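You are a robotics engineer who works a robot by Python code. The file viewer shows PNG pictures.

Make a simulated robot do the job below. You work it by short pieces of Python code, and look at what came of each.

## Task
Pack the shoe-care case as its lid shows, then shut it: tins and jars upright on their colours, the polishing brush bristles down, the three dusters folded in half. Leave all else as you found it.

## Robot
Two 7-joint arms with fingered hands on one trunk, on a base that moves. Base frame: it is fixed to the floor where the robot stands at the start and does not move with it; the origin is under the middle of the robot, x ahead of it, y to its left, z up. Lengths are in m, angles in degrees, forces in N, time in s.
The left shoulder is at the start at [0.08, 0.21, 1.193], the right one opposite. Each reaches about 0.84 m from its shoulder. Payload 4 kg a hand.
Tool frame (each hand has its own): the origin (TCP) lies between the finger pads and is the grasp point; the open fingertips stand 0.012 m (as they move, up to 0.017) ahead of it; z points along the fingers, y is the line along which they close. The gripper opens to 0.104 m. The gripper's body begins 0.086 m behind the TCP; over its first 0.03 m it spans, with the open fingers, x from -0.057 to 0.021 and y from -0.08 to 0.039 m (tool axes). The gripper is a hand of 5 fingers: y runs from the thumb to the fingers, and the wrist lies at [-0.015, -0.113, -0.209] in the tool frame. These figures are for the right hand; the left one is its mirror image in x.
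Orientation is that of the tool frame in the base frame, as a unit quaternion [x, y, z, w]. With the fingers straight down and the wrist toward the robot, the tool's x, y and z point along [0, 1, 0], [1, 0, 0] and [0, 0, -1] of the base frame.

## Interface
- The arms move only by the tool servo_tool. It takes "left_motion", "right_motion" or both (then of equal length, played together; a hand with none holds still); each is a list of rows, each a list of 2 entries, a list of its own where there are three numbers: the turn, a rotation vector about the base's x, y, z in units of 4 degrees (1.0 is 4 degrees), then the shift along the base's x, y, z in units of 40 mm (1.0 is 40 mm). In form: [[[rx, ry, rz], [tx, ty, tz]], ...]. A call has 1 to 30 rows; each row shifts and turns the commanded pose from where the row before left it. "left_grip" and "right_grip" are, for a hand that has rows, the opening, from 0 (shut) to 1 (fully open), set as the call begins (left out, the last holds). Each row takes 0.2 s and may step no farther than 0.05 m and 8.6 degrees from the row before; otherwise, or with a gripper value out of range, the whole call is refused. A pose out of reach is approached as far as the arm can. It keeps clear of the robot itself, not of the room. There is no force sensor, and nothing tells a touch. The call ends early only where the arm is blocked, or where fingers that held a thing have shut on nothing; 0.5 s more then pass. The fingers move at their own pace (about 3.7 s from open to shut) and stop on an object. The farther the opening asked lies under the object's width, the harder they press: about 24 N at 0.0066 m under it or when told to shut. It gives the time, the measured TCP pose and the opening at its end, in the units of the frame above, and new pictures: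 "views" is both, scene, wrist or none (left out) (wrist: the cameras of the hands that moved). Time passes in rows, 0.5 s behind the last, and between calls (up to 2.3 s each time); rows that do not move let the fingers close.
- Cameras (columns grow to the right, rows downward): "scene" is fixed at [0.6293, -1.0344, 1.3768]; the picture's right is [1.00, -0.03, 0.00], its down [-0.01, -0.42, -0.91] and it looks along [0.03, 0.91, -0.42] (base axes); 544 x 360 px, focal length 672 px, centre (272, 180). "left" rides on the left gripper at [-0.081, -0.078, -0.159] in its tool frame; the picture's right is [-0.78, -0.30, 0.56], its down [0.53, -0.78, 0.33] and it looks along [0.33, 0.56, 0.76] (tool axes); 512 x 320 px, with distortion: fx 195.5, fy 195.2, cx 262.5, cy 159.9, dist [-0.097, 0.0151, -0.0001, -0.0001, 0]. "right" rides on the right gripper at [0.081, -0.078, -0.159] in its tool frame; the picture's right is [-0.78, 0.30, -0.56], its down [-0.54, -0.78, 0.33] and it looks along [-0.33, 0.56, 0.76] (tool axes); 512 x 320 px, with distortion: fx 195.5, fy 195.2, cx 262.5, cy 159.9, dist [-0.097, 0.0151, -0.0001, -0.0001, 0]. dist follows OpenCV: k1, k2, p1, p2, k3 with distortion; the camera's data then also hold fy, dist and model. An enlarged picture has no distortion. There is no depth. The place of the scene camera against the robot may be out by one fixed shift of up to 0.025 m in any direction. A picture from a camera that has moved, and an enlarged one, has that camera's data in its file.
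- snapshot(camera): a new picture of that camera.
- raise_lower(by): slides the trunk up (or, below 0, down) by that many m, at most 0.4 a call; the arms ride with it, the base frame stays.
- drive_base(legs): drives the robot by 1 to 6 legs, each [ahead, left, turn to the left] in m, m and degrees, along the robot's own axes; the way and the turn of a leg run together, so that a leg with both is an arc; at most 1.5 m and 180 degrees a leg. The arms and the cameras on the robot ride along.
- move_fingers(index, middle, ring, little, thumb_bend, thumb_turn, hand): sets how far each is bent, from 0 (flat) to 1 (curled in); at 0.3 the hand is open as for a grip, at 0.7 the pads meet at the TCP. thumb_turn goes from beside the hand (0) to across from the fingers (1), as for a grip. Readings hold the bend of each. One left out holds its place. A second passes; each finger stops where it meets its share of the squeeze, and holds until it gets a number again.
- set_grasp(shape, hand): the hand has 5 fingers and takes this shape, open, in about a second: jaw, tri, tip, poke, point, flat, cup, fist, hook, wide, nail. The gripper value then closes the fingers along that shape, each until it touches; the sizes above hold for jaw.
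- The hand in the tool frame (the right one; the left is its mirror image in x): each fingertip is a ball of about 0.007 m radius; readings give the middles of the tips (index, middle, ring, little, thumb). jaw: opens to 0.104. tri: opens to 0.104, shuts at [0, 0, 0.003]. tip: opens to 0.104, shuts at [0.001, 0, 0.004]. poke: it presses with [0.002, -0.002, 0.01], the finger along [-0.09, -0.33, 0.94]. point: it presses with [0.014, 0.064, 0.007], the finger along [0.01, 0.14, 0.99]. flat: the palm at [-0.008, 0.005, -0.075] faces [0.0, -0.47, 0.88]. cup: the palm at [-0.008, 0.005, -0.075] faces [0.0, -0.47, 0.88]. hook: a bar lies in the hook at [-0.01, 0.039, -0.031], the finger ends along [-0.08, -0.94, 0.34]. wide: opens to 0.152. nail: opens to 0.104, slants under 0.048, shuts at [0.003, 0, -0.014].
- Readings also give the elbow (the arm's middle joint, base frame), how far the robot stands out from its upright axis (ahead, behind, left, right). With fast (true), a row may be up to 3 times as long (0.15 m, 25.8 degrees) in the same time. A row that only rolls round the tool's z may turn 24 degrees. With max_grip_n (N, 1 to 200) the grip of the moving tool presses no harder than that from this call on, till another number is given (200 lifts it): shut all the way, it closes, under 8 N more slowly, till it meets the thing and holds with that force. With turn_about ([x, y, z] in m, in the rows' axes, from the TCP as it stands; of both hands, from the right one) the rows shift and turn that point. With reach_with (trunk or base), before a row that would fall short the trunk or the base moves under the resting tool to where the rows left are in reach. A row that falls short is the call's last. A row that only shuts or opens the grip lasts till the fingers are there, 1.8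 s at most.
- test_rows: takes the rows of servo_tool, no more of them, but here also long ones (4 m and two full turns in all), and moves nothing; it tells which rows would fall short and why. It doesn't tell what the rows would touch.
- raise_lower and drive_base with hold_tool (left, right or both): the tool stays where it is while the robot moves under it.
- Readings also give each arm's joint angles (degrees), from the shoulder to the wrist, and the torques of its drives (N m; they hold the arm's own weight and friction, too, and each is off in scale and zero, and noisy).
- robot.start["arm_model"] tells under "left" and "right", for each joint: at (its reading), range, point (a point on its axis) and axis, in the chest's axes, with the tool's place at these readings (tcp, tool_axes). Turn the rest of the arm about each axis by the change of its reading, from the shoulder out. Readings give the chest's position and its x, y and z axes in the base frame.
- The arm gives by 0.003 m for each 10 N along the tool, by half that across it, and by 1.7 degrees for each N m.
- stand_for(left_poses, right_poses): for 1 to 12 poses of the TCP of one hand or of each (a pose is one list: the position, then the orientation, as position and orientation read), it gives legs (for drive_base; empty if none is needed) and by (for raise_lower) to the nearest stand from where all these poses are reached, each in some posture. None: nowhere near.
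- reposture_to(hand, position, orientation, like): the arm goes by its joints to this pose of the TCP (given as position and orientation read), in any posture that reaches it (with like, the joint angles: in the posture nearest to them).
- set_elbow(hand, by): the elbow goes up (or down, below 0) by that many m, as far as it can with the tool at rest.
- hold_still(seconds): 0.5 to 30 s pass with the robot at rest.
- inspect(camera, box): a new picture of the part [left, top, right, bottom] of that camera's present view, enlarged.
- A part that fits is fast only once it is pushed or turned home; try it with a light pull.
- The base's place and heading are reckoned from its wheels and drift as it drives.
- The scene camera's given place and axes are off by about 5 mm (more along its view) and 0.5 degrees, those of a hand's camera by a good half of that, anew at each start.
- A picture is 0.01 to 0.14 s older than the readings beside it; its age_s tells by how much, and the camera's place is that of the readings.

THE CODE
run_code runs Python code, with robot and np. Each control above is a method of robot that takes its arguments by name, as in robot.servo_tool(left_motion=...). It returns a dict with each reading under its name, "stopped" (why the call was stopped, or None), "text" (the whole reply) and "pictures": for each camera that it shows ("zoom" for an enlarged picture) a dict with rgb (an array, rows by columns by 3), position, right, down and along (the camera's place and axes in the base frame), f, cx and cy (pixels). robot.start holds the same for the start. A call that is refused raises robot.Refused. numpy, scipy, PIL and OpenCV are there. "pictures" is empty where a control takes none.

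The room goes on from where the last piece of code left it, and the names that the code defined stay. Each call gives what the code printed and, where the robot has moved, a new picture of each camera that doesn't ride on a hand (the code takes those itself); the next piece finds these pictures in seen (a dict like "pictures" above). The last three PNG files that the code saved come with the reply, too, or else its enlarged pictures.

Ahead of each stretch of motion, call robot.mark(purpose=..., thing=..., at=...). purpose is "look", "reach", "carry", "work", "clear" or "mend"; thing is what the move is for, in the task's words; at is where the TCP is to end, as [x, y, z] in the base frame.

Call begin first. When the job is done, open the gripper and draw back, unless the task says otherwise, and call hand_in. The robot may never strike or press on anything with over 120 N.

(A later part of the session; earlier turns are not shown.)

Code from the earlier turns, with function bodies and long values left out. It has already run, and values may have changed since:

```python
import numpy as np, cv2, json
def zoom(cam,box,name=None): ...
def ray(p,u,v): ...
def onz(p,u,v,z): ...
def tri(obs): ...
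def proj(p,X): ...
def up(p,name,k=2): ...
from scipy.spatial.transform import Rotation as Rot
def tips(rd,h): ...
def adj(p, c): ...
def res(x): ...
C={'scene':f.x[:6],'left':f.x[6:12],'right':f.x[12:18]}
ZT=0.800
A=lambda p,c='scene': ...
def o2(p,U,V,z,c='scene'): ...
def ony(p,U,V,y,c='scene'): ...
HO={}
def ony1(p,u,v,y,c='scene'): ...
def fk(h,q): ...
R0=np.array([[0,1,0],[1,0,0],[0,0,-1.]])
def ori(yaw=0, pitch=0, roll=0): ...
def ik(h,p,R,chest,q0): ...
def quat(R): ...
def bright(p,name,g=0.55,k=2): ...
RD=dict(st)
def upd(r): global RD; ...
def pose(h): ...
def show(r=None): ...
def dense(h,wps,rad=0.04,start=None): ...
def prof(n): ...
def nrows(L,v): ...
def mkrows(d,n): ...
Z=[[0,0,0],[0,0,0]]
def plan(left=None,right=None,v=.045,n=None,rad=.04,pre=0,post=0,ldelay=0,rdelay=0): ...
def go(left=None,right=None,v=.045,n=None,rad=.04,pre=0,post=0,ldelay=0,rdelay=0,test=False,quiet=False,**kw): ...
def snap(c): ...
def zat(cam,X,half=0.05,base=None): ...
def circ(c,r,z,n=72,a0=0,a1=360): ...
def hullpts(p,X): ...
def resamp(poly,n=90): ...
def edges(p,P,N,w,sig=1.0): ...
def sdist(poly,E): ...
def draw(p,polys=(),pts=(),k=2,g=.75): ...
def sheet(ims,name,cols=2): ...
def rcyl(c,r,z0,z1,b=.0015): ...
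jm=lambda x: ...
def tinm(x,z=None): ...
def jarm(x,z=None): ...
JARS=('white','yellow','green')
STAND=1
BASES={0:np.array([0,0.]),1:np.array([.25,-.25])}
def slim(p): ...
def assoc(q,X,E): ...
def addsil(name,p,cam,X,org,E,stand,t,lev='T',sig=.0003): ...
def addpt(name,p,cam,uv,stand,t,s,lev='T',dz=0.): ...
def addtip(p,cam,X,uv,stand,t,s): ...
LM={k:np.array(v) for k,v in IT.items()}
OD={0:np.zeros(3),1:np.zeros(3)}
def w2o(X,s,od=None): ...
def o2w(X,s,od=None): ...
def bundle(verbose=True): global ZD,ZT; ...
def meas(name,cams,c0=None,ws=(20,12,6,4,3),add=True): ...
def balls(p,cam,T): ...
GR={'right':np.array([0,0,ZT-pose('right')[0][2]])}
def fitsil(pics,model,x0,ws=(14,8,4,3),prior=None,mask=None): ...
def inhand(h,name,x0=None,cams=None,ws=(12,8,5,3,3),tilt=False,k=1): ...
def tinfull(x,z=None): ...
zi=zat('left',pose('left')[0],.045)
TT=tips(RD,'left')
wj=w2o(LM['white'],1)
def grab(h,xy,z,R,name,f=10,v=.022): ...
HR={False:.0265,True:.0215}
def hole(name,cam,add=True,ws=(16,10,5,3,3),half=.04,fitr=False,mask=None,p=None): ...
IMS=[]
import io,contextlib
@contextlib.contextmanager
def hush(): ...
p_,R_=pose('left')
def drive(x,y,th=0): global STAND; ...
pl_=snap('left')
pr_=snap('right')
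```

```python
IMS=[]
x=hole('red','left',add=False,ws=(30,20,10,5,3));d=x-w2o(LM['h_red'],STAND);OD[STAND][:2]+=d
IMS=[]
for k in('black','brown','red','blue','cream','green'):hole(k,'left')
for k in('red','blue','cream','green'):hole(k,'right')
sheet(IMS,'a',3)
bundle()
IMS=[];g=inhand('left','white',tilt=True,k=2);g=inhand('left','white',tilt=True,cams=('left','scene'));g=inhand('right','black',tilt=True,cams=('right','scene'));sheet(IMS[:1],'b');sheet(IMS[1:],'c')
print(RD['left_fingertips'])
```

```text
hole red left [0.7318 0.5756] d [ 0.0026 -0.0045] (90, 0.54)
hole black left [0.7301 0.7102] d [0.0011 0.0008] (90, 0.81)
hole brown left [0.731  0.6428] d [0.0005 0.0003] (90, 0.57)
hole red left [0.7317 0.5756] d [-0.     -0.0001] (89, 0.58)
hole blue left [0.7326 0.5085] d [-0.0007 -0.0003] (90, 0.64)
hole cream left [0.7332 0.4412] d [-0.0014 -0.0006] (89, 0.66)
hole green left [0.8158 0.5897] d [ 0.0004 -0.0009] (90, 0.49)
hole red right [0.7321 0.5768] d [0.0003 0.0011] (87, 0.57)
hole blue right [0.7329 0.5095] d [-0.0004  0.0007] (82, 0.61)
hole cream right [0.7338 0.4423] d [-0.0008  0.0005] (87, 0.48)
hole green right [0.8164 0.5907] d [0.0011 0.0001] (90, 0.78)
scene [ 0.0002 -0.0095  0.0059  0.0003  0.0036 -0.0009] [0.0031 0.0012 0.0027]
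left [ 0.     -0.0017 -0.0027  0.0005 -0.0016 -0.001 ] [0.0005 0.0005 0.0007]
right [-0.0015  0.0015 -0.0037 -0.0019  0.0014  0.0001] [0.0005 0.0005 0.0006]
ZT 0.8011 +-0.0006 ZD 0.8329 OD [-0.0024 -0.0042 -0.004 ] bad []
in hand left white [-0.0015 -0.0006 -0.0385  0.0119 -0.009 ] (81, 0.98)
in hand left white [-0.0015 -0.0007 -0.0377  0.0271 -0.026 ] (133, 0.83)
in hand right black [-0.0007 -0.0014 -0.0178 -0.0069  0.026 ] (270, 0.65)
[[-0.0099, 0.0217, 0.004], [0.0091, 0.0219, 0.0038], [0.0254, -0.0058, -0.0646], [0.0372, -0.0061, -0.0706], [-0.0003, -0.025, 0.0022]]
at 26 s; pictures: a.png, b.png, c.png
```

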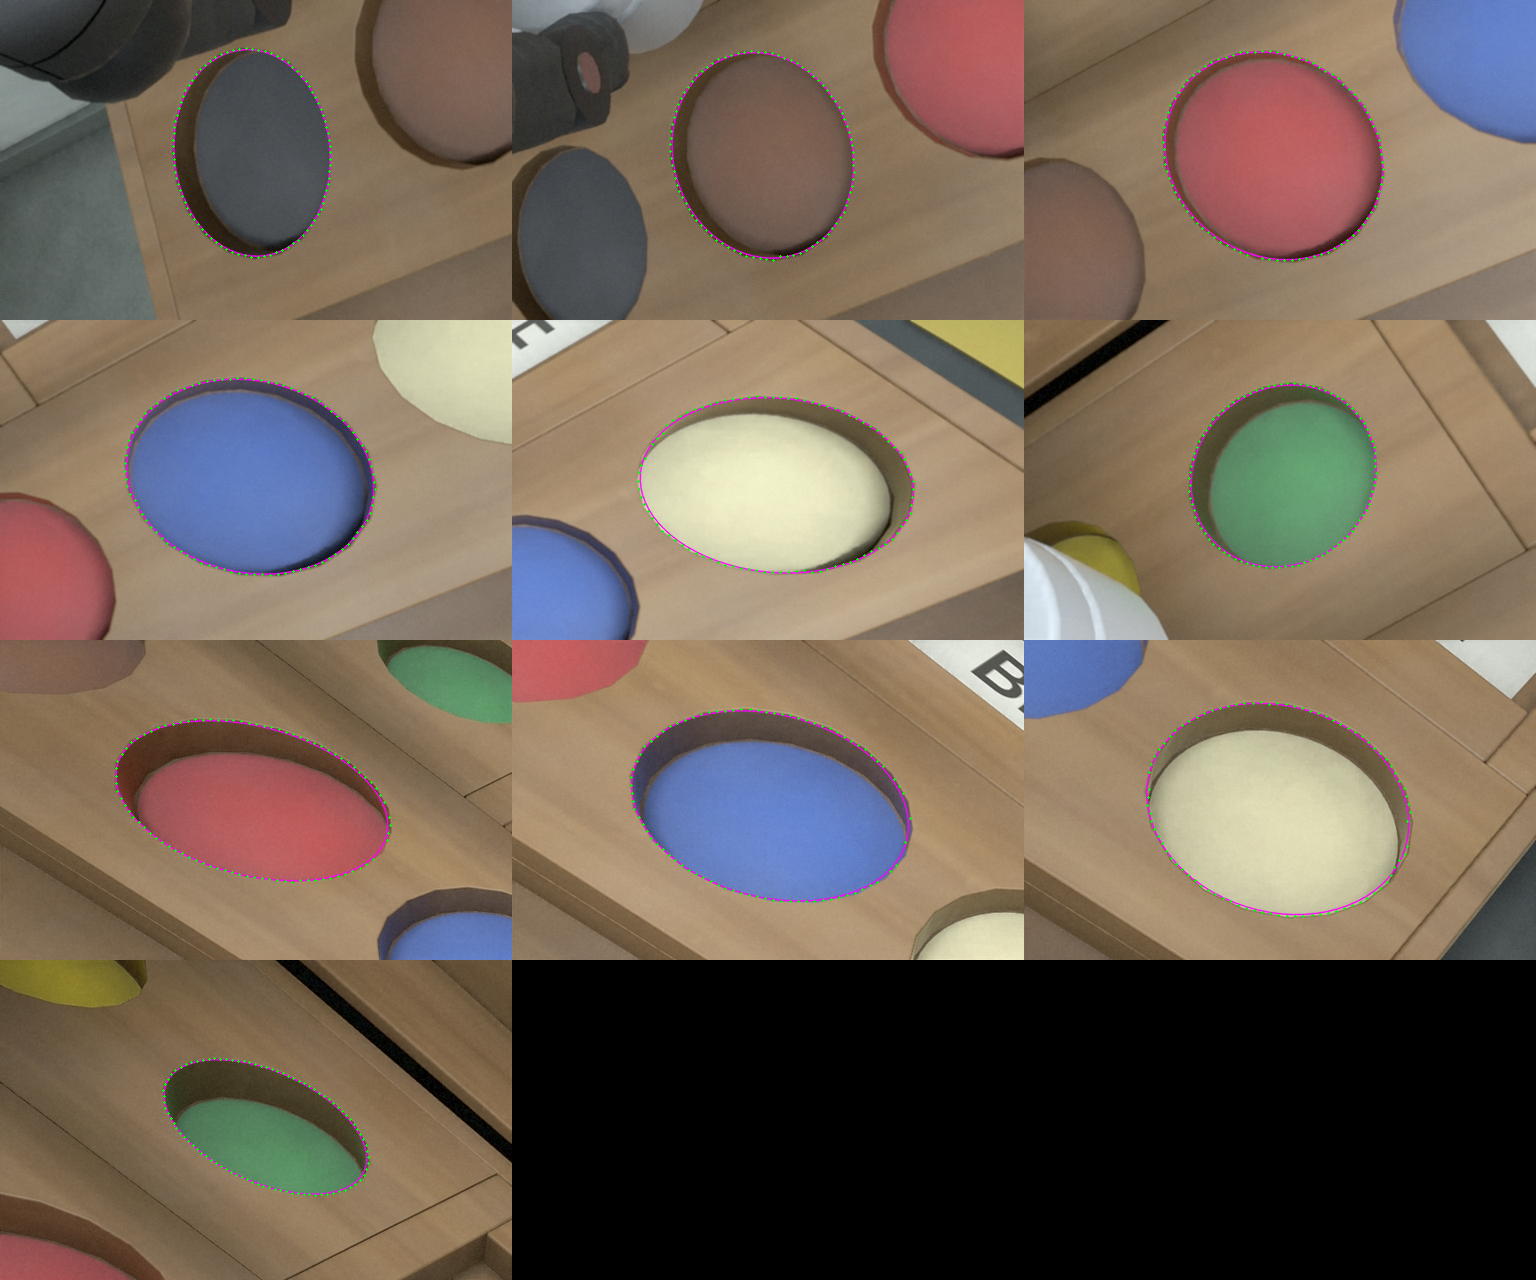

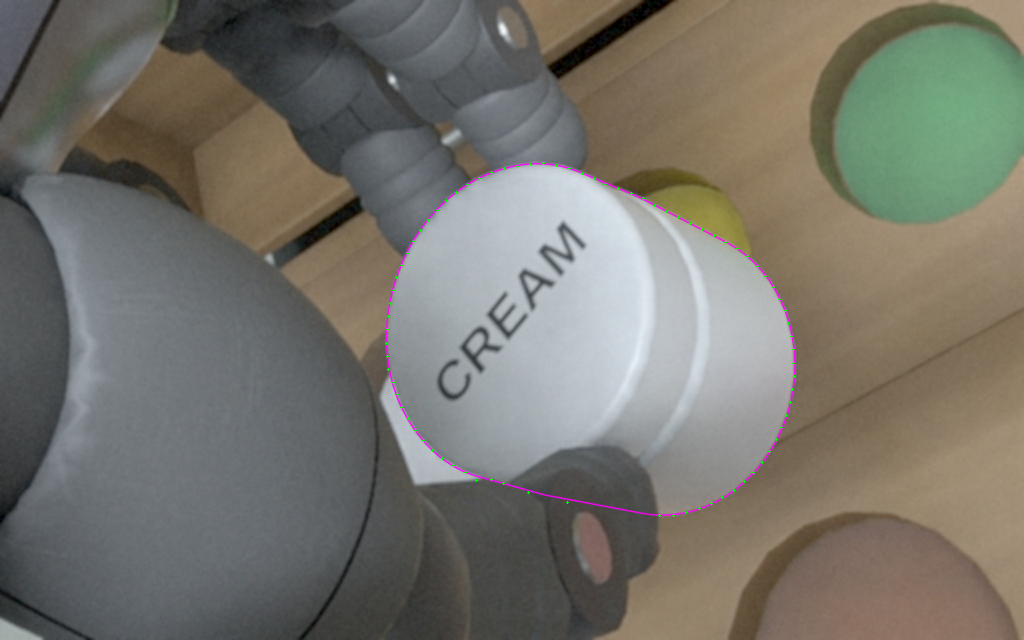

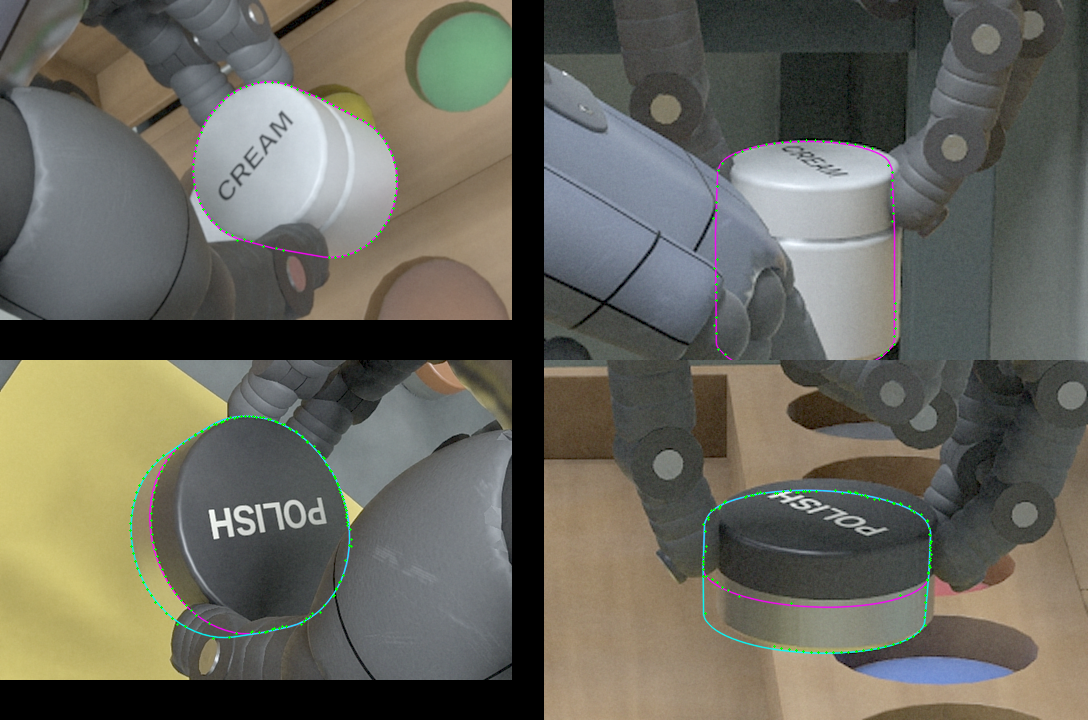

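```python
_A=lambda p,c='scene':adj(p,C[c])
def A(p,c='scene'):
    if c!='sceneo':return _A(p,c)
    q=_A(p,'scene');Rz=Rot.from_euler('z',OD[STAND][2]).as_matrix();q['position']=w2o(q['position'],STAND)
    for k in('right','down','along'):q[k]=Rz@q[k]
    return q
_zat=zat
def zat(cam,X,half=.05,base=None):
    if cam!='sceneo':return _zat(cam,X,half,base)
    p=_zat('scene',o2w(X,STAND),half);p['cam']='sceneo';return p
GR['left']=np.array([-.0015,-.0006,-.0385])
def over(h,name,dz,R):
    c=w2o(LM['h_'+name],STAND);return np.r_[c,ZD+dz]-(R@R0.T)@GR[h][:3]
R=ori(0);tg=over('left','white',.010,R)
robot.mark(purpose='carry',thing='white cream jar',at=over('left','white',-.010,R).round(3).tolist())
go(left=[(tg+[-.005,-.01,.035],R),(tg,R)],v=.035)
def check(h,name,others,scene=True):
    global IMS
    IMS=[];GR[h]=inhand(h,name)
    for k in others:hole(k,h)
    with hush():bundle()
    p_,R_=pose(h);c=w2o(LM['h_'+name],STAND);b=p_+(R_@R0.T)@GR[h][:3];print('hole',c,'item',b,'err',c-b[:2],'gap',b[2]-ZD)
    m=jarm if name in JARS else tinfull;out=[]
    for cam in(h,'sceneo') if scene else (h,):
        p=zat(cam,np.r_[c,ZD+.012],.04);q=A(p,cam)
        out.append(draw(p,[hullpts(q,circ(c,HR[name in JARS],ZD)),hullpts(q,m(b,b[2]))]))
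    sheet(IMS,'b',3);sheet(out,'a',1);return c,b
c,b=check('left','white',('yellow','green','black','brown'))
```

```text
t 28.3 stopped None base [0.2414, 0.496, 0.4] chest [0.2487, 0.495, 1.1937]
  left [0.8156, 0.7142, 0.8818] ypr [ 0.  -0.  -0.3] w 0.0304 q [-39.1, 46.5, 65.2, 91.7, -23.2, -78.0, -33.5] elb [0.478, 0.56, 0.981]
  right [0.6942, 0.3169, 0.9304] ypr [ 4.9 -0.2 -0.2] w 0.042 q [56.8, 40.1, -72.3, 121.4, 26.0, -93.7, 30.6] elb [0.415, 0.119, 0.96]
in hand left white [-0.0014 -0.0009 -0.0385] (79, 0.84)
hole yellow left [0.8148 0.6516] d [0.0005 0.0002] (89, 0.8)
hole green left [0.8154 0.5898] d [0.0002 0.0004] (90, 0.97)
hole black left [0.7302 0.7095] d [0.0002 0.0004] (90, 0.97)
hole brown left [0.7309 0.6426] d [0.0001 0.0004] (90, 0.92)
hole [0.8138 0.7132] item [0.8142 0.7131 0.8433] err [-0.0004  0.0001] gap 0.010210199437784229
at 28 s; pictures: scene, b.png, a.png
```

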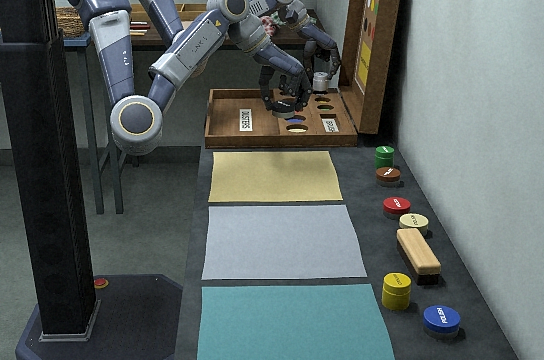

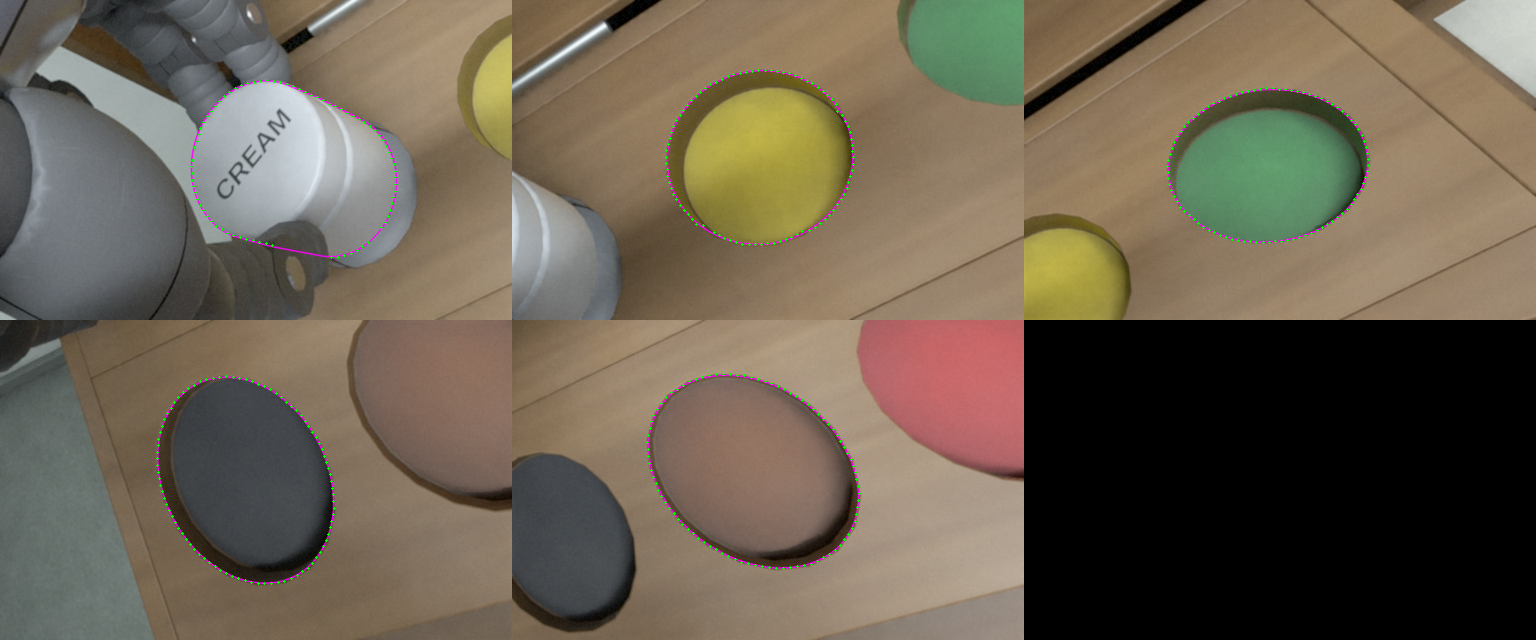

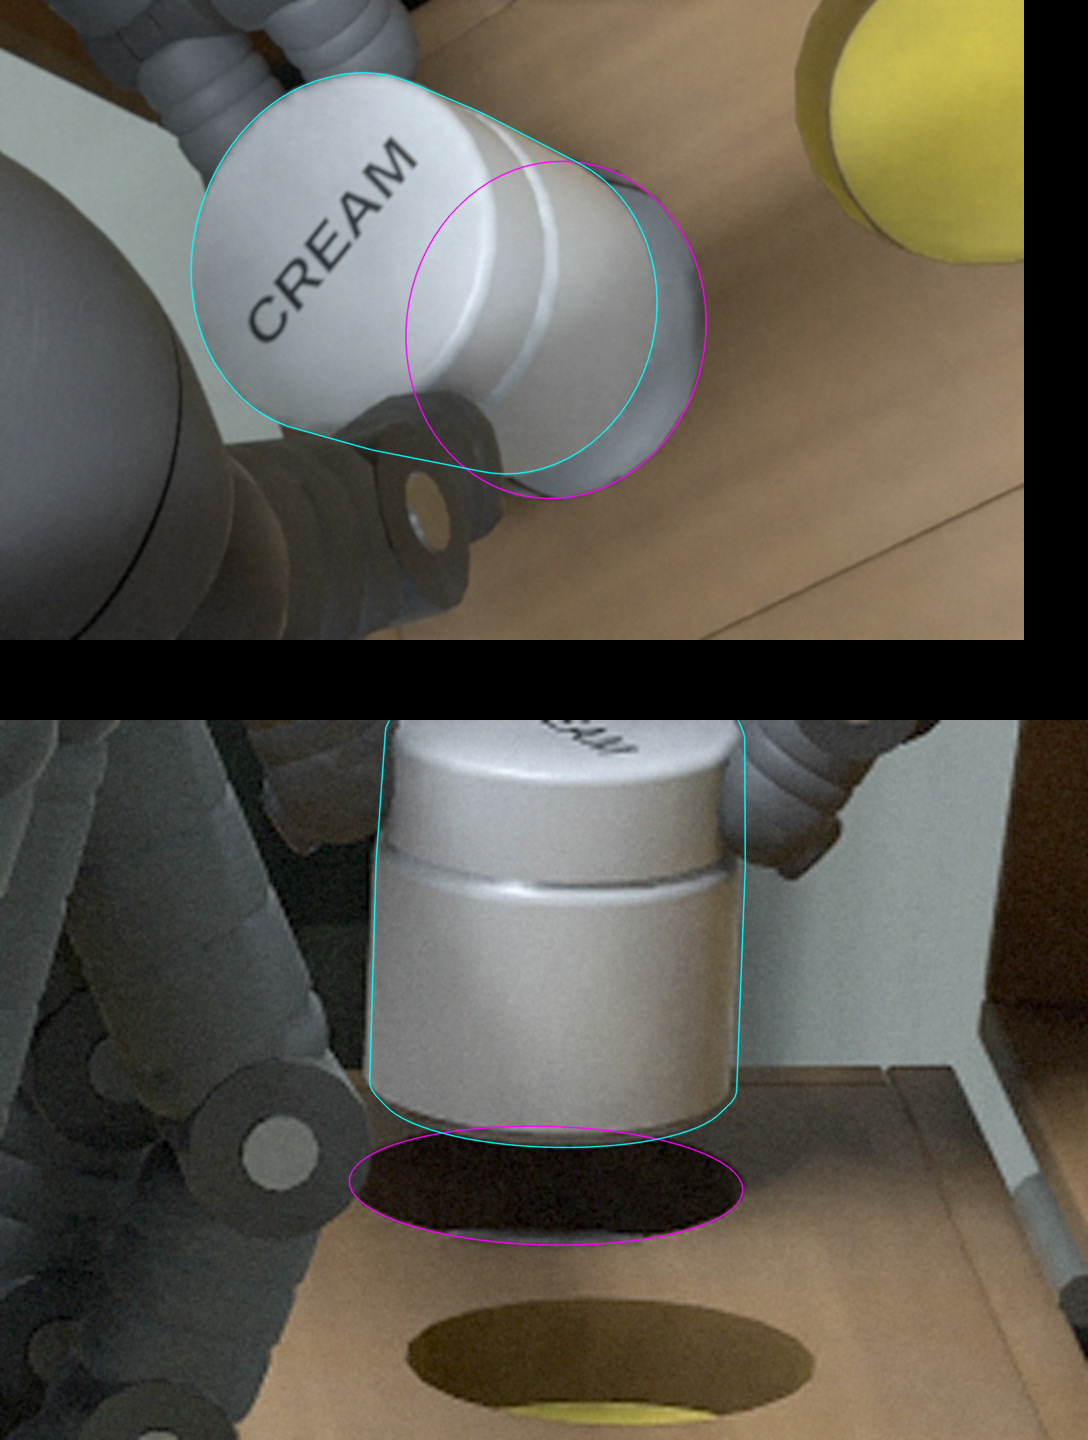

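```python
def setin(h,name,c,b,depth,opening,label):
    p_,R_=pose(h);d=np.r_[c-b[:2],ZD-depth-b[2]]
    robot.mark(purpose='carry',thing=label,at=(p_+d).round(3).tolist())
    go(**{h:[(p_+[d[0],d[1],-.003],R_),(p_+d,R_)]},v=.008,rad=.003)
    return p_+d
tg=setin('left','white',c,b,.0108,.48,'white cream jar');print(tg,pose('left')[0]-tg)
IMS=[];g=inhand('left','white',cams=('left','sceneo'),tilt=True);sheet(IMS,'a')
```

```text
t 29.6 stopped None base [0.2414, 0.496, 0.4] chest [0.2486, 0.4951, 1.1937]
  left [0.8147, 0.7142, 0.8599] ypr [ 0.  -0.  -0.3] w 0.0304 q [-39.8, 43.9, 66.5, 90.3, -21.1, -74.9, -33.0] elb [0.469, 0.564, 0.972]
  right [0.6942, 0.3169, 0.9304] ypr [ 4.9 -0.2 -0.2] w 0.0424 q [56.8, 40.1, -72.3, 121.4, 26.0, -93.7, 30.6] elb [0.415, 0.119, 0.96]
[0.8152 0.7143 0.8608] [-0.0005 -0.0001 -0.0009]
in hand left white [-0.0022 -0.0012 -0.0375  0.0217  0.0055] (115, 0.79)
at 30 s; pictures: scene, a.png
```

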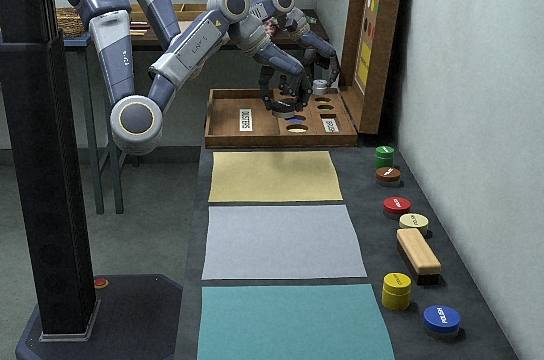

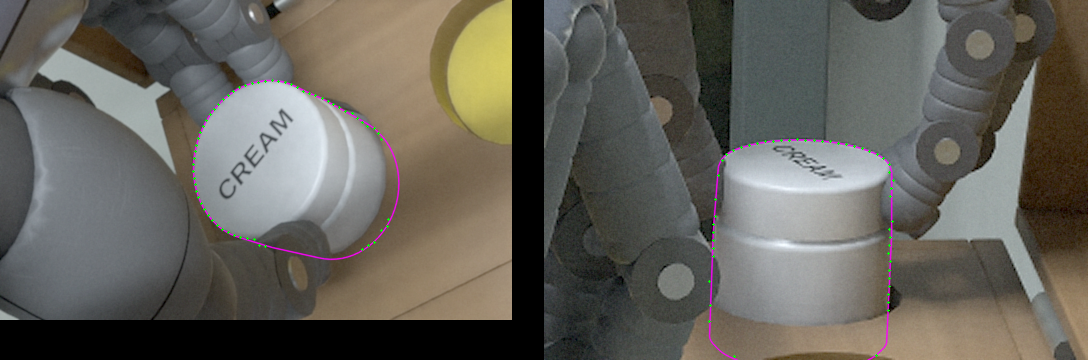

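```python
def release(h,o,label):
    robot.mark(purpose='clear',thing=label,at=(pose(h)[0]+[0,0,.06]).round(3).tolist())
    upd(robot.servo_tool(**{h+'_motion':[Z],h+'_grip':o}));print('opened',RD[h+'_width'],RD['t'])
release('left',.5,'white cream jar')
p_,R_=pose('left');R=ori(25);tg=over('right','black',.010,R)
wl=[(p_+[-.002,0,.06],R_),((.775,.82,.95),ori(5)),((.72,.98,.95),ori(10))]
wr=[((.715,.62,.925),ori(20)),(tg+[0,-.005,.03],R),(tg,R)]
go(left=wl,right=wr,rdelay=2,test=True)
```

```text
opened 0.0512 31.1
14 rows: every row is in reach
left fingertips at the last pose, as now bent (base frame): [[0.754, 0.977, 0.946], [0.751, 0.995, 0.946], [0.709, 1.004, 1.008], [0.706, 1.014, 1.013], [0.687, 0.975, 0.947]]
right fingertips at the last pose, as now bent (base frame): [[0.75, 0.73, 0.858], [0.758, 0.715, 0.858], [0.736, 0.686, 0.928], [0.739, 0.674, 0.933], [0.702, 0.697, 0.859]]
at 31 s; pictures: scene
```

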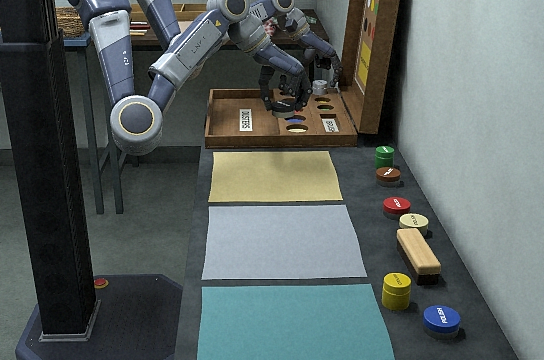

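```python
def plan(left=None,right=None,v=.045,n=None,rad=.04,pre=0,post=0,ldelay=0,rdelay=0):
    ds={h:dense(h,w,rad) for h,w in(('left',left),('right',right)) if w is not None}
    dl={'left':ldelay,'right':rdelay};vv=v if isinstance(v,dict) else {'left':v,'right':v}
    M={h:[Z]*(pre+dl[h])+mkrows(d,n or nrows(d[0][-1],vv[h])) for h,d in ds.items()};N=max(map(len,M.values()))+post
    return {h+'_motion':m+[Z]*(N-len(m)) for h,m in M.items()}
wl=[(p_+[-.006,0,.06],R_),((.76,.80,.95),ori(5)),((.72,.98,.95),ori(10))]
robot.mark(purpose='carry',thing='black polish tin',at=over('right','black',-.007,R).round(3).tolist())
go(left=wl,right=wr,rdelay=2,v={'left':.04,'right':.045})
c,b=check('right','black',('brown','red'))
```

```text
t 35.0 stopped None base [0.2414, 0.496, 0.4] chest [0.2491, 0.4974, 1.1932]
  left [0.7202, 0.9807, 0.9499] ypr [10.   0.   0.3] w 0.0512 q [3.3, 58.4, 62.8, 92.2, -21.1, -98.0, -60.8] elb [0.576, 0.705, 1.028]
  right [0.7284, 0.7025, 0.885] ypr [24.7  0.1 -0.1] w 0.0424 q [-18.1, 59.9, -64.5, 68.1, 22.8, -76.0, 53.0] elb [0.575, 0.35, 1.036]
in hand right black [ 0.0002 -0.002  -0.019 ] (144, 0.73)
hole brown right [0.7307 0.6418] d [-0.0001 -0.0005] (58, 0.67)
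hole red right [0.7316 0.575 ] d [ 0.     -0.0006] (90, 0.88)
hole [0.73  0.709] item [0.7294 0.7007 0.866 ] err [0.0006 0.0082] gap 0.03280951626875073
at 35 s; pictures: scene, b.png, a.png
```

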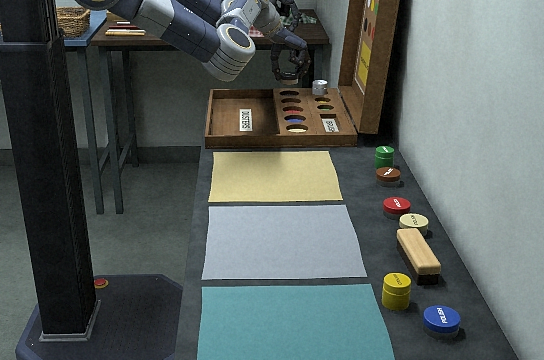

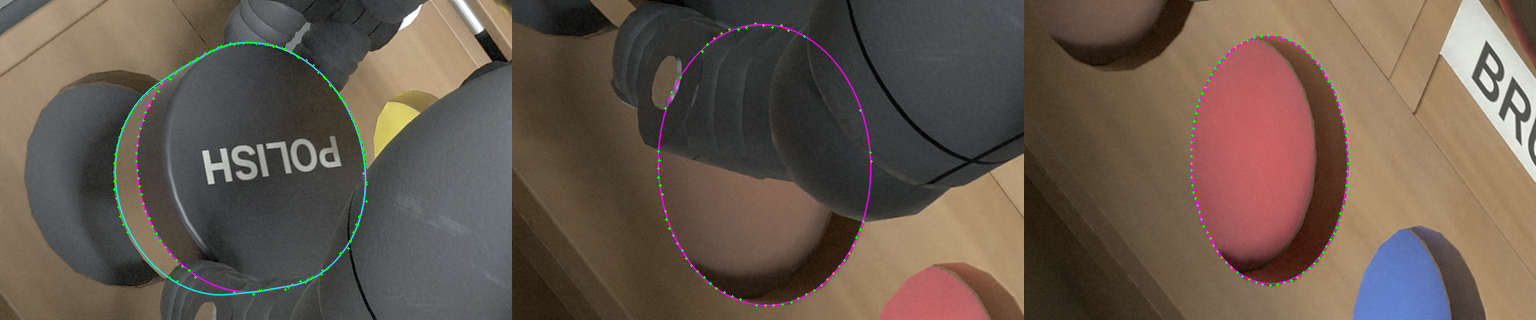

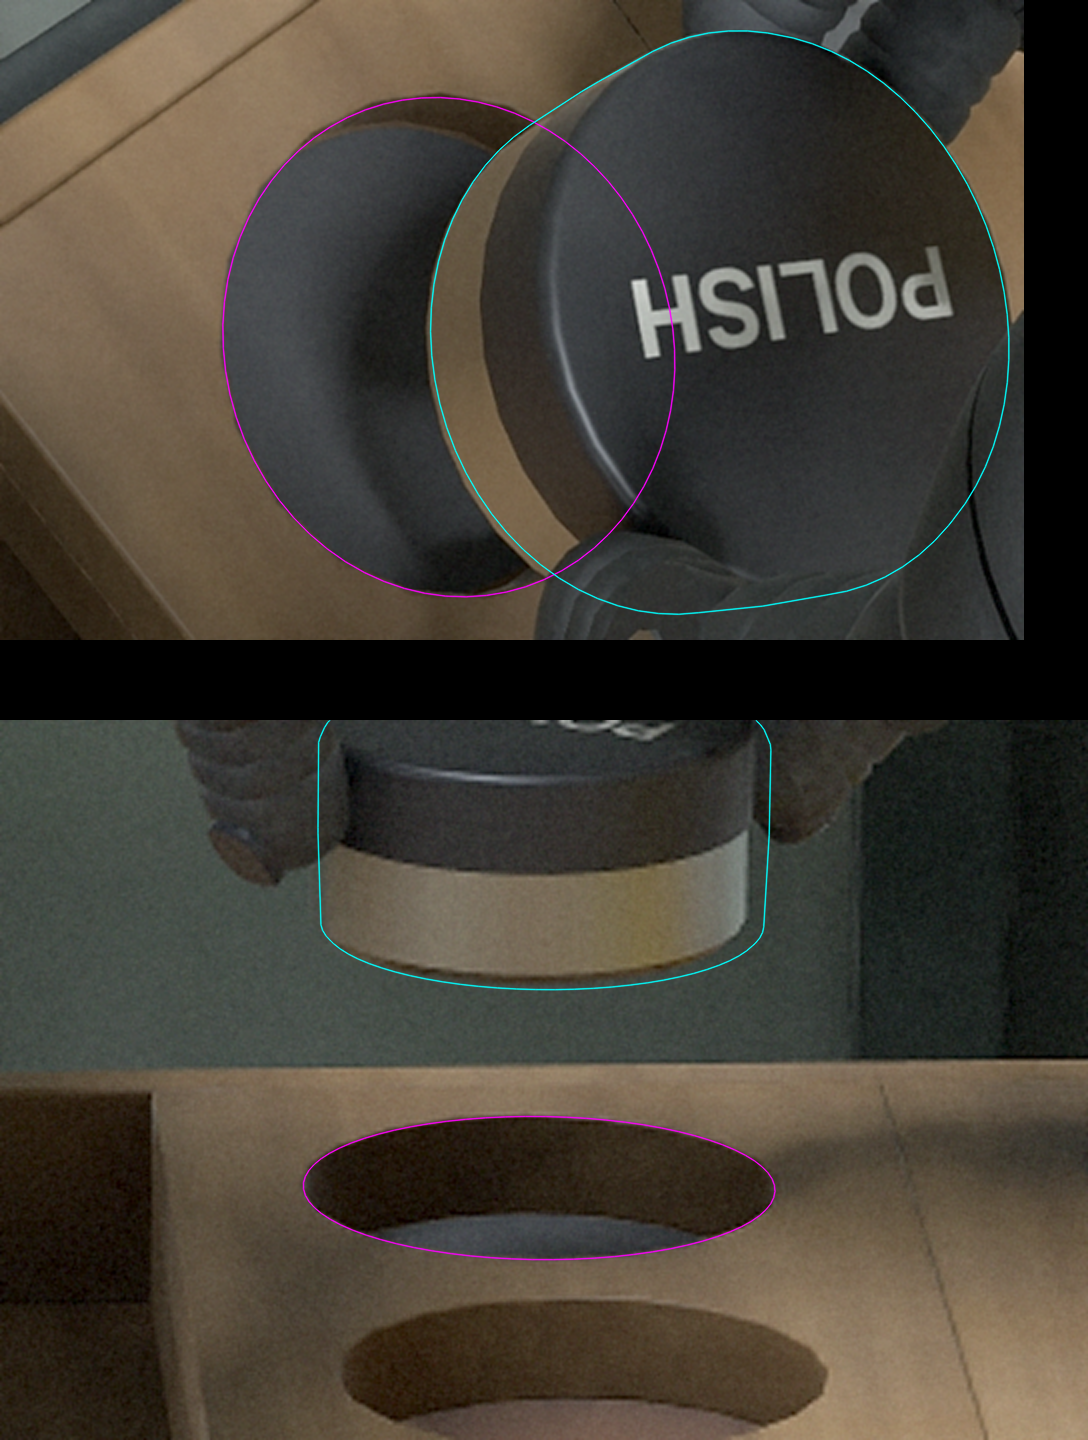

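```python
print(RD['text'])
go(right=[(tg,R)],test=True)
for h in('left','right'):
    P_,R_,pts=fk(h,RD[h+'_joint angles']);print(h,(pts+np.array(RD['chest position'])).round(3)[[1,3,5]])
p=snap('right');up(p,'a');p=snap('left');up(p,'b')
```

```text
t: 35.0
left_position: [0.7202, 0.9807, 0.9499]
left_orientation: [0.643, 0.766, 0.002, -0.002]
left_width: 0.0512
left_shape: tri
left_bend: [0.5, 0.49, 0.95, 0.96, 0.5, 1.0]
left_fingertips: [[-0.0087, 0.0332, 0.004], [0.0095, 0.0342, 0.0041], [0.0251, -0.0079, -0.0558], [0.0358, -0.0082, -0.0621], [0.0, -0.0345, 0.0024]]
left_joint angles: [3.3, 58.4, 62.8, 92.2, -21.1, -98.0, -60.8]
left_joint torques: [-0.51, 11.86, -3.63, 5.27, 0.8, 0.43, 0.11]
left_elbow: [0.576, 0.705, 1.028]
right_position: [0.7284, 0.7025, 0.885]
right_orientation: [0.539, 0.842, 0.0, 0.001]
right_width: 0.0424
right_shape: tri
right_bend: [0.55, 0.54, 1.0, 1.0, 0.52, 1.0]
right_fingertips: [[0.0083, 0.0273, 0.0045], [-0.0085, 0.028, 0.005], [-0.025, -0.0036, -0.0664], [-0.0373, -0.0064, -0.0706], [0.0005, -0.0292, 0.0013]]
right_joint angles: [-18.1, 59.9, -64.5, 68.1, 22.8, -76.0, 53.0]
right_joint torques: [0.69, 16.64, 3.96, 3.42, -0.58, 0.34, -0.02]
right_elbow: [0.575, 0.35, 1.036]
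right hand out of reach, approached as far as the arm can: row 13 (row 13: the arm would meet the other arm; short by 0.012 m and 0.0 degrees)
left joints allow a turn about the tool's z of: [120.0, 0.0]
right joints allow a turn about the tool's z of: [0.0, -100.0]
trunk travel left (down, up): [-0.569, 0.271]
robot x, y, heading: [0.2414, 0.496, 0.4]
stands out: [0.55, 0.27, 0.55, 0.29]
chest position: [0.2491, 0.4974, 1.1932]
chest axes: [[1.0, 0.0066, -0.003], [-0.0066, 1.0, -0.0013], [0.0029, 0.0013, 1.0]]
1 rows: right hand would fall short: row 1 (row 1: the arm would meet the other arm; short by 0.023 m and 0.0 degrees; the last pose is in reach with the trunk moved by -0.05 m; with reach_with the robot looks for a place from which the rows are in reach)
right fingertips at the last pose, as now bent (base frame): [[0.749, 0.73, 0.858], [0.758, 0.715, 0.858], [0.736, 0.686, 0.928], [0.739, 0.674, 0.933], [0.702, 0.697, 0.86]]
left [[0.327 0.709 1.193]
 [0.579 0.705 1.029]
 [0.608 0.973 1.161]]
right [[0.327 0.289 1.194]
 [0.575 0.351 1.036]
 [0.631 0.64  1.096]]
at 35 s; pictures: scene, a.png, b.png
```

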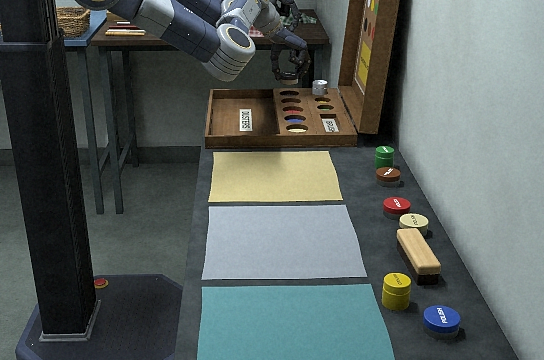

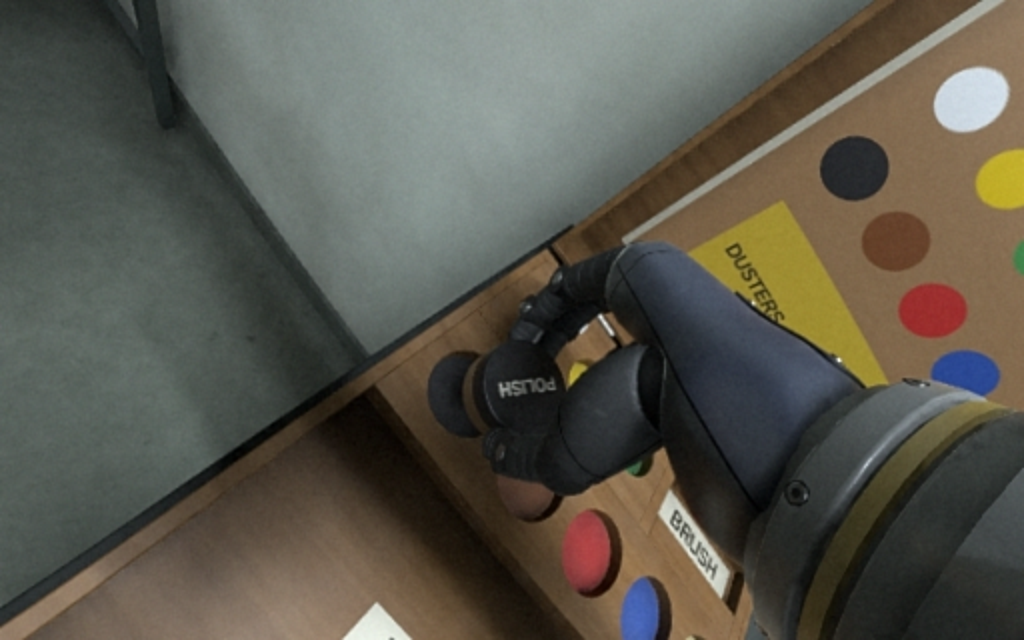

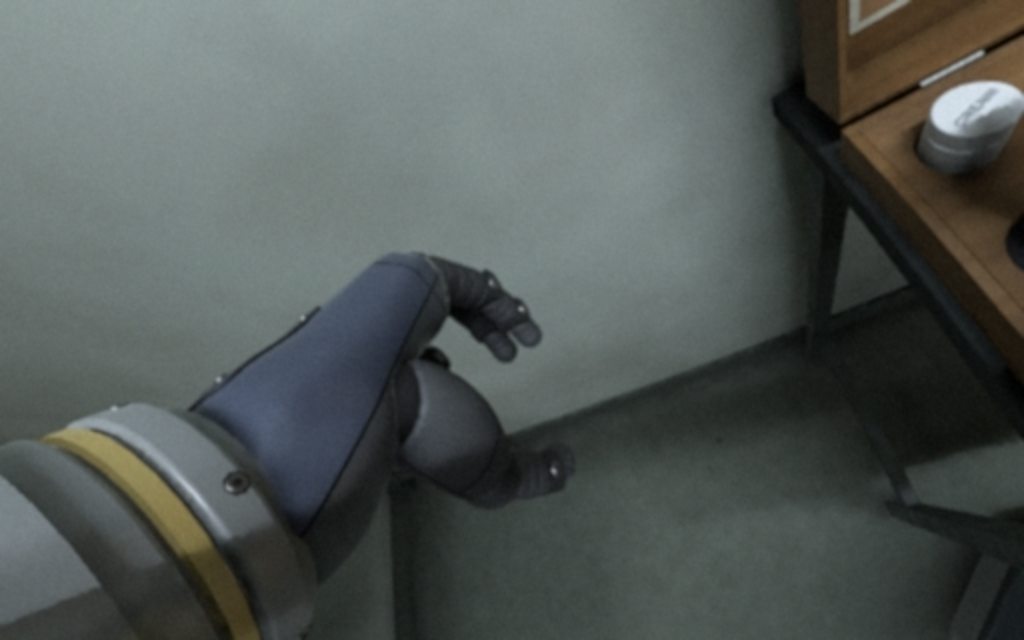

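```python
def segd(a,b,c,d):
    t=np.linspace(0,1,15)[:,None];P=a+t*(b-a);Q=c+t*(d-c);return np.linalg.norm(P[:,None]-Q[None],axis=-1).min()
def chain(h,q,ch=None):
    ch=np.array(RD['chest position']) if ch is None else ch
    P_,R_,pts=fk(h,q);sx=1 if h=='right' else -1
    return dict(sh=pts[1]+ch,el=pts[3]+ch,wr=pts[5]+ch,tcp=P_+ch,cam=P_+ch+R_@[sx*.081,-.078,-.159],kn=P_+ch+R_@[-sx*.015,.03,-.08],R=R_)
def clear(a,b):
    Sa=[(a['sh'],a['el'],.055),(a['el'],a['wr'],.05),(a['wr'],a['kn'],.045),(a['kn'],a['tcp'],.04),(a['cam'],a['cam'],.03)]
    Sb=[(b['sh'],b['el'],.055),(b['el'],b['wr'],.05),(b['wr'],b['kn'],.045),(b['kn'],b['tcp'],.04),(b['cam'],b['cam'],.03)]
    return min(segd(p,q,r,s)-x-y for p,q,x in Sa for r,s,y in Sb)
ch=np.array(RD['chest position']);qa=np.array(RD['left_joint angles']);cr=chain('right',RD['right_joint angles'])
pp=np.array([.68,.93,.97]);Rp=ori(10)
qb,e=ik('left',pp,Rp,ch,np.array([85,45,-62,105,25,-95,20.]));print(qb,e)
for t in np.linspace(0,1,9):
    cl=chain('left',qa+t*(qb-qa));print(cl['el'].round(3),cl['tcp'].round(3),round(clear(cl,cr),3))
```

```text
[ 83.1927  48.1991 -54.3978 107.4784  46.4513 -91.1491   4.7845] 2.3700189941220423e-05
[0.579 0.705 1.029] [0.723 0.979 0.953] -0.039
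[0.569 0.75  1.02 ] [0.726 1.027 1.019] -0.024
[0.551 0.793 1.011] [0.725 1.052 1.074] 0.01
[0.526 0.831 1.004] [0.726 1.057 1.111] 0.053
[0.495 0.864 0.998] [0.729 1.047 1.124] 0.097
[0.459 0.89  0.993] [0.73  1.028 1.112] 0.134
[0.419 0.909 0.989] [0.725 1.002 1.078] 0.131
[0.378 0.921 0.986] [0.709 0.97  1.027] 0.1
[0.337 0.925 0.984] [0.68 0.93 0.97] 0.066
at 35 s; pictures: none, as the robot has not moved
```

```python
robot.mark(purpose='clear',thing='left arm, out of the way of the black polish tin',at=pp.tolist())
upd(robot.reposture_to(hand='left',position=pp.tolist(),orientation=quat(Rp).tolist(),like=qb.round(1).tolist()));show()
tg=over('right','black',.008,R)
robot.mark(purpose='carry',thing='black polish tin',at=over('right','black',-.007,R).round(3).tolist())
go(right=[(tg,R)],v=.015)
c,b=check('right','black',('red',))
```

```text
t 38.7 stopped None base [0.2414, 0.496, 0.4] chest [0.2483, 0.4979, 1.194]
  left [0.6802, 0.9294, 0.9701] ypr [10.   0.1  0.1] w 0.0512 q [82.3, 47.8, -53.5, 107.6, 46.0, -91.4, 4.3] elb [0.336, 0.921, 0.984]
  right [0.7283, 0.7026, 0.8854] ypr [24.7  0.1 -0.1] w 0.0424 q [-18.1, 59.9, -64.5, 68.1, 22.9, -75.8, 53.0] elb [0.575, 0.35, 1.036]
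t 39.8 stopped None base [0.2414, 0.496, 0.4] chest [0.2484, 0.4979, 1.1939]
  left [0.6804, 0.9301, 0.9705] ypr [10.   0.1  0.1] w 0.0512 q [82.2, 47.8, -53.4, 107.5, 46.0, -91.5, 4.2] elb [0.336, 0.921, 0.984]
  right [0.7287, 0.7107, 0.86] ypr [24.7  0.1 -0.1] w 0.0424 q [-19.9, 58.3, -64.9, 64.2, 21.3, -72.2, 53.8] elb [0.568, 0.356, 1.029]
in hand right black [-0.     -0.0021 -0.019 ] (144, 0.74)
hole red right [0.7315 0.5754] d [-0.0001 -0.0001] (90, 0.96)
hole [0.7299 0.709 ] item [0.7296 0.7088 0.841 ] err [0.0004 0.0002] gap 0.00777361114677777
at 40 s; pictures: scene, b.png, a.png
```

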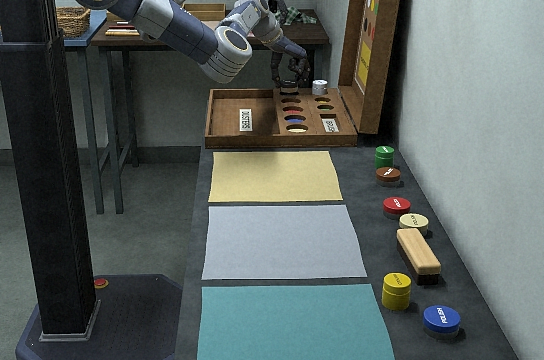

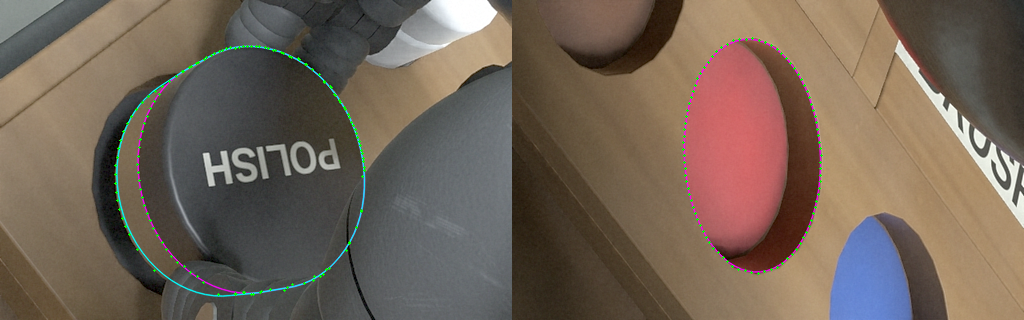

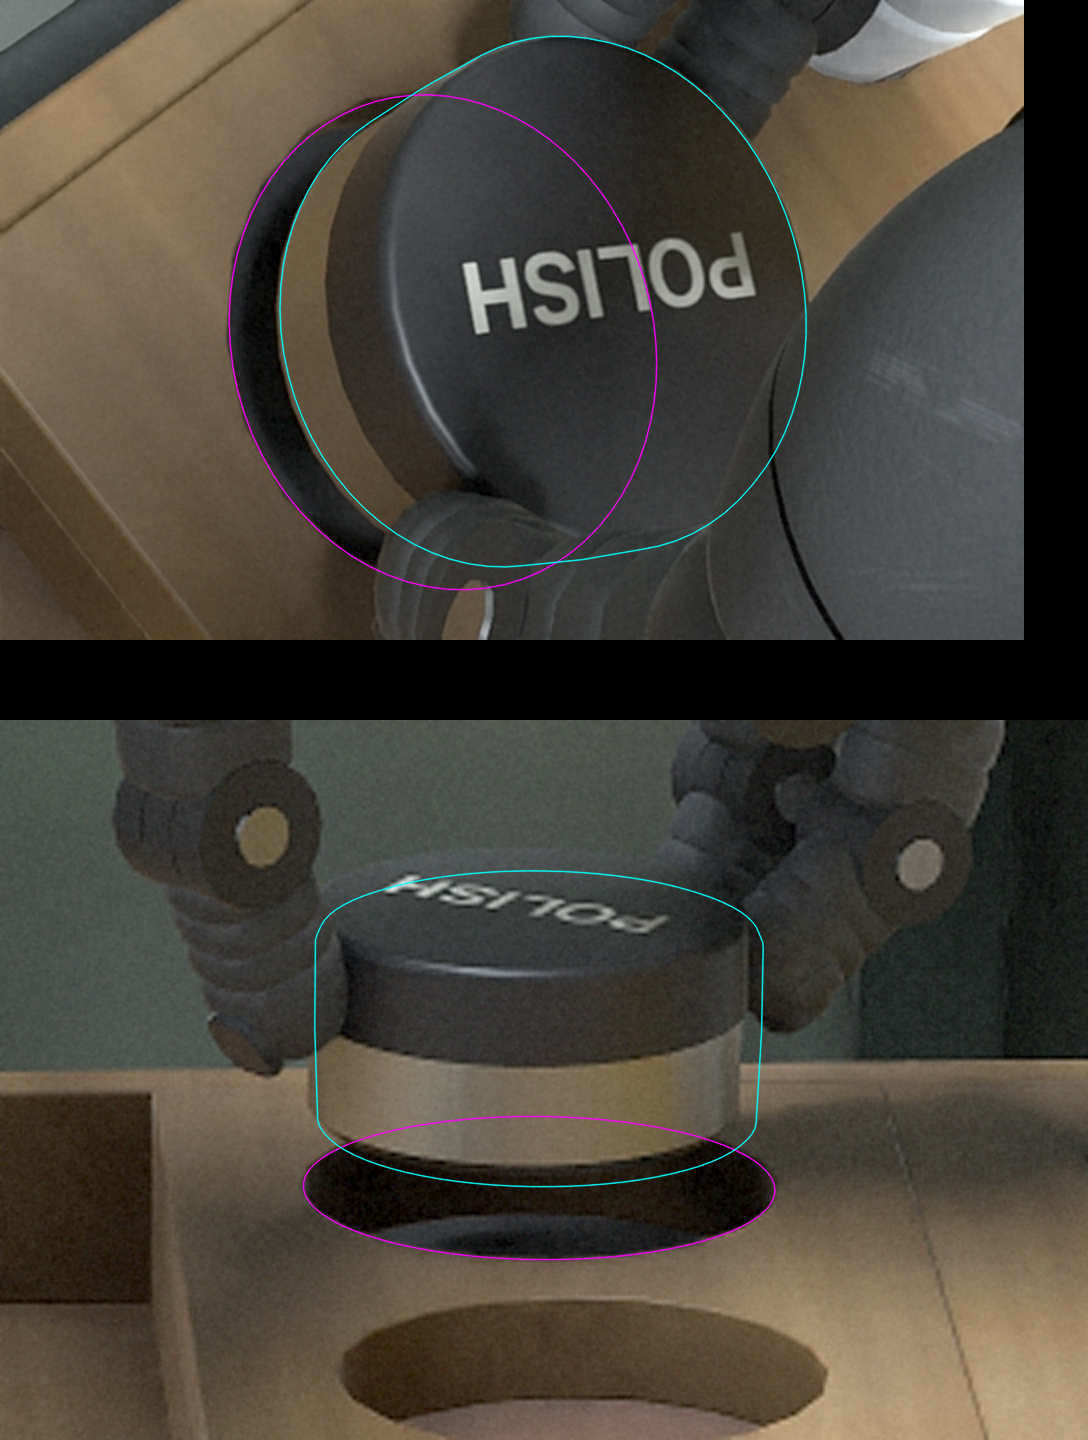

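```python
def stereo(h,name,tilt=False):
    ms=[jarm] if name in JARS else [tinm,tinfull];p_,R_=pose(h);Rl=R_@R0.T
    def model(x):
        out=[]
        for m in ms:
            X=m([0,0],0.)
            if len(x)>3:X=X@Rot.from_rotvec([x[3],x[4],0]).as_matrix().T
            out.append(p_+(X+x[:3])@Rl.T)
        return out
    ps=[zat(c,p_+[0,0,-.012],.042) for c in(h,'sceneo')];best=None
    cam=np.array(ps[0]['position']);u=Rl.T@(cam-p_)-GR[h][:3];u/=u[2]
    for dz in(-.002,0,.0015,.003):
        x0=GR[h][:3]+u*dz
        if tilt:x0=np.r_[x0,0,0]
        x,Es,q=fitsil(ps,model,x0,(6,4,3,3),prior=[.003,.003,.003,.02,.02][:len(x0)])
        if best is None or q[0]*q[1]>best[2][0]*best[2][1]:best=(x,Es,q)
    x,Es,q=best;b=p_+Rl@x[:3];c=w2o(LM['h_'+name],STAND)
    sheet([draw(p,[hullpts(A(p,p['cam']),X) for X in model(x)]+[hullpts(A(p,p['cam']),circ(c,HR[name in JARS],ZD))],[E for _,E in Es[i*len(ms):(i+1)*len(ms)]],g=.6) for i,p in enumerate(ps)],'a',1)
    print('stereo',x,q,'err',c-b[:2],'gap',b[2]-ZD);return c,b,x
c,b,x=stereo('right','black',True)
```

```text
stereo [-0.0017 -0.001  -0.0165  0.0119  0.0206] (291, 0.74) err [ 0.0024 -0.0001] gap 0.010291249656048218
at 40 s; pictures: a.png
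```

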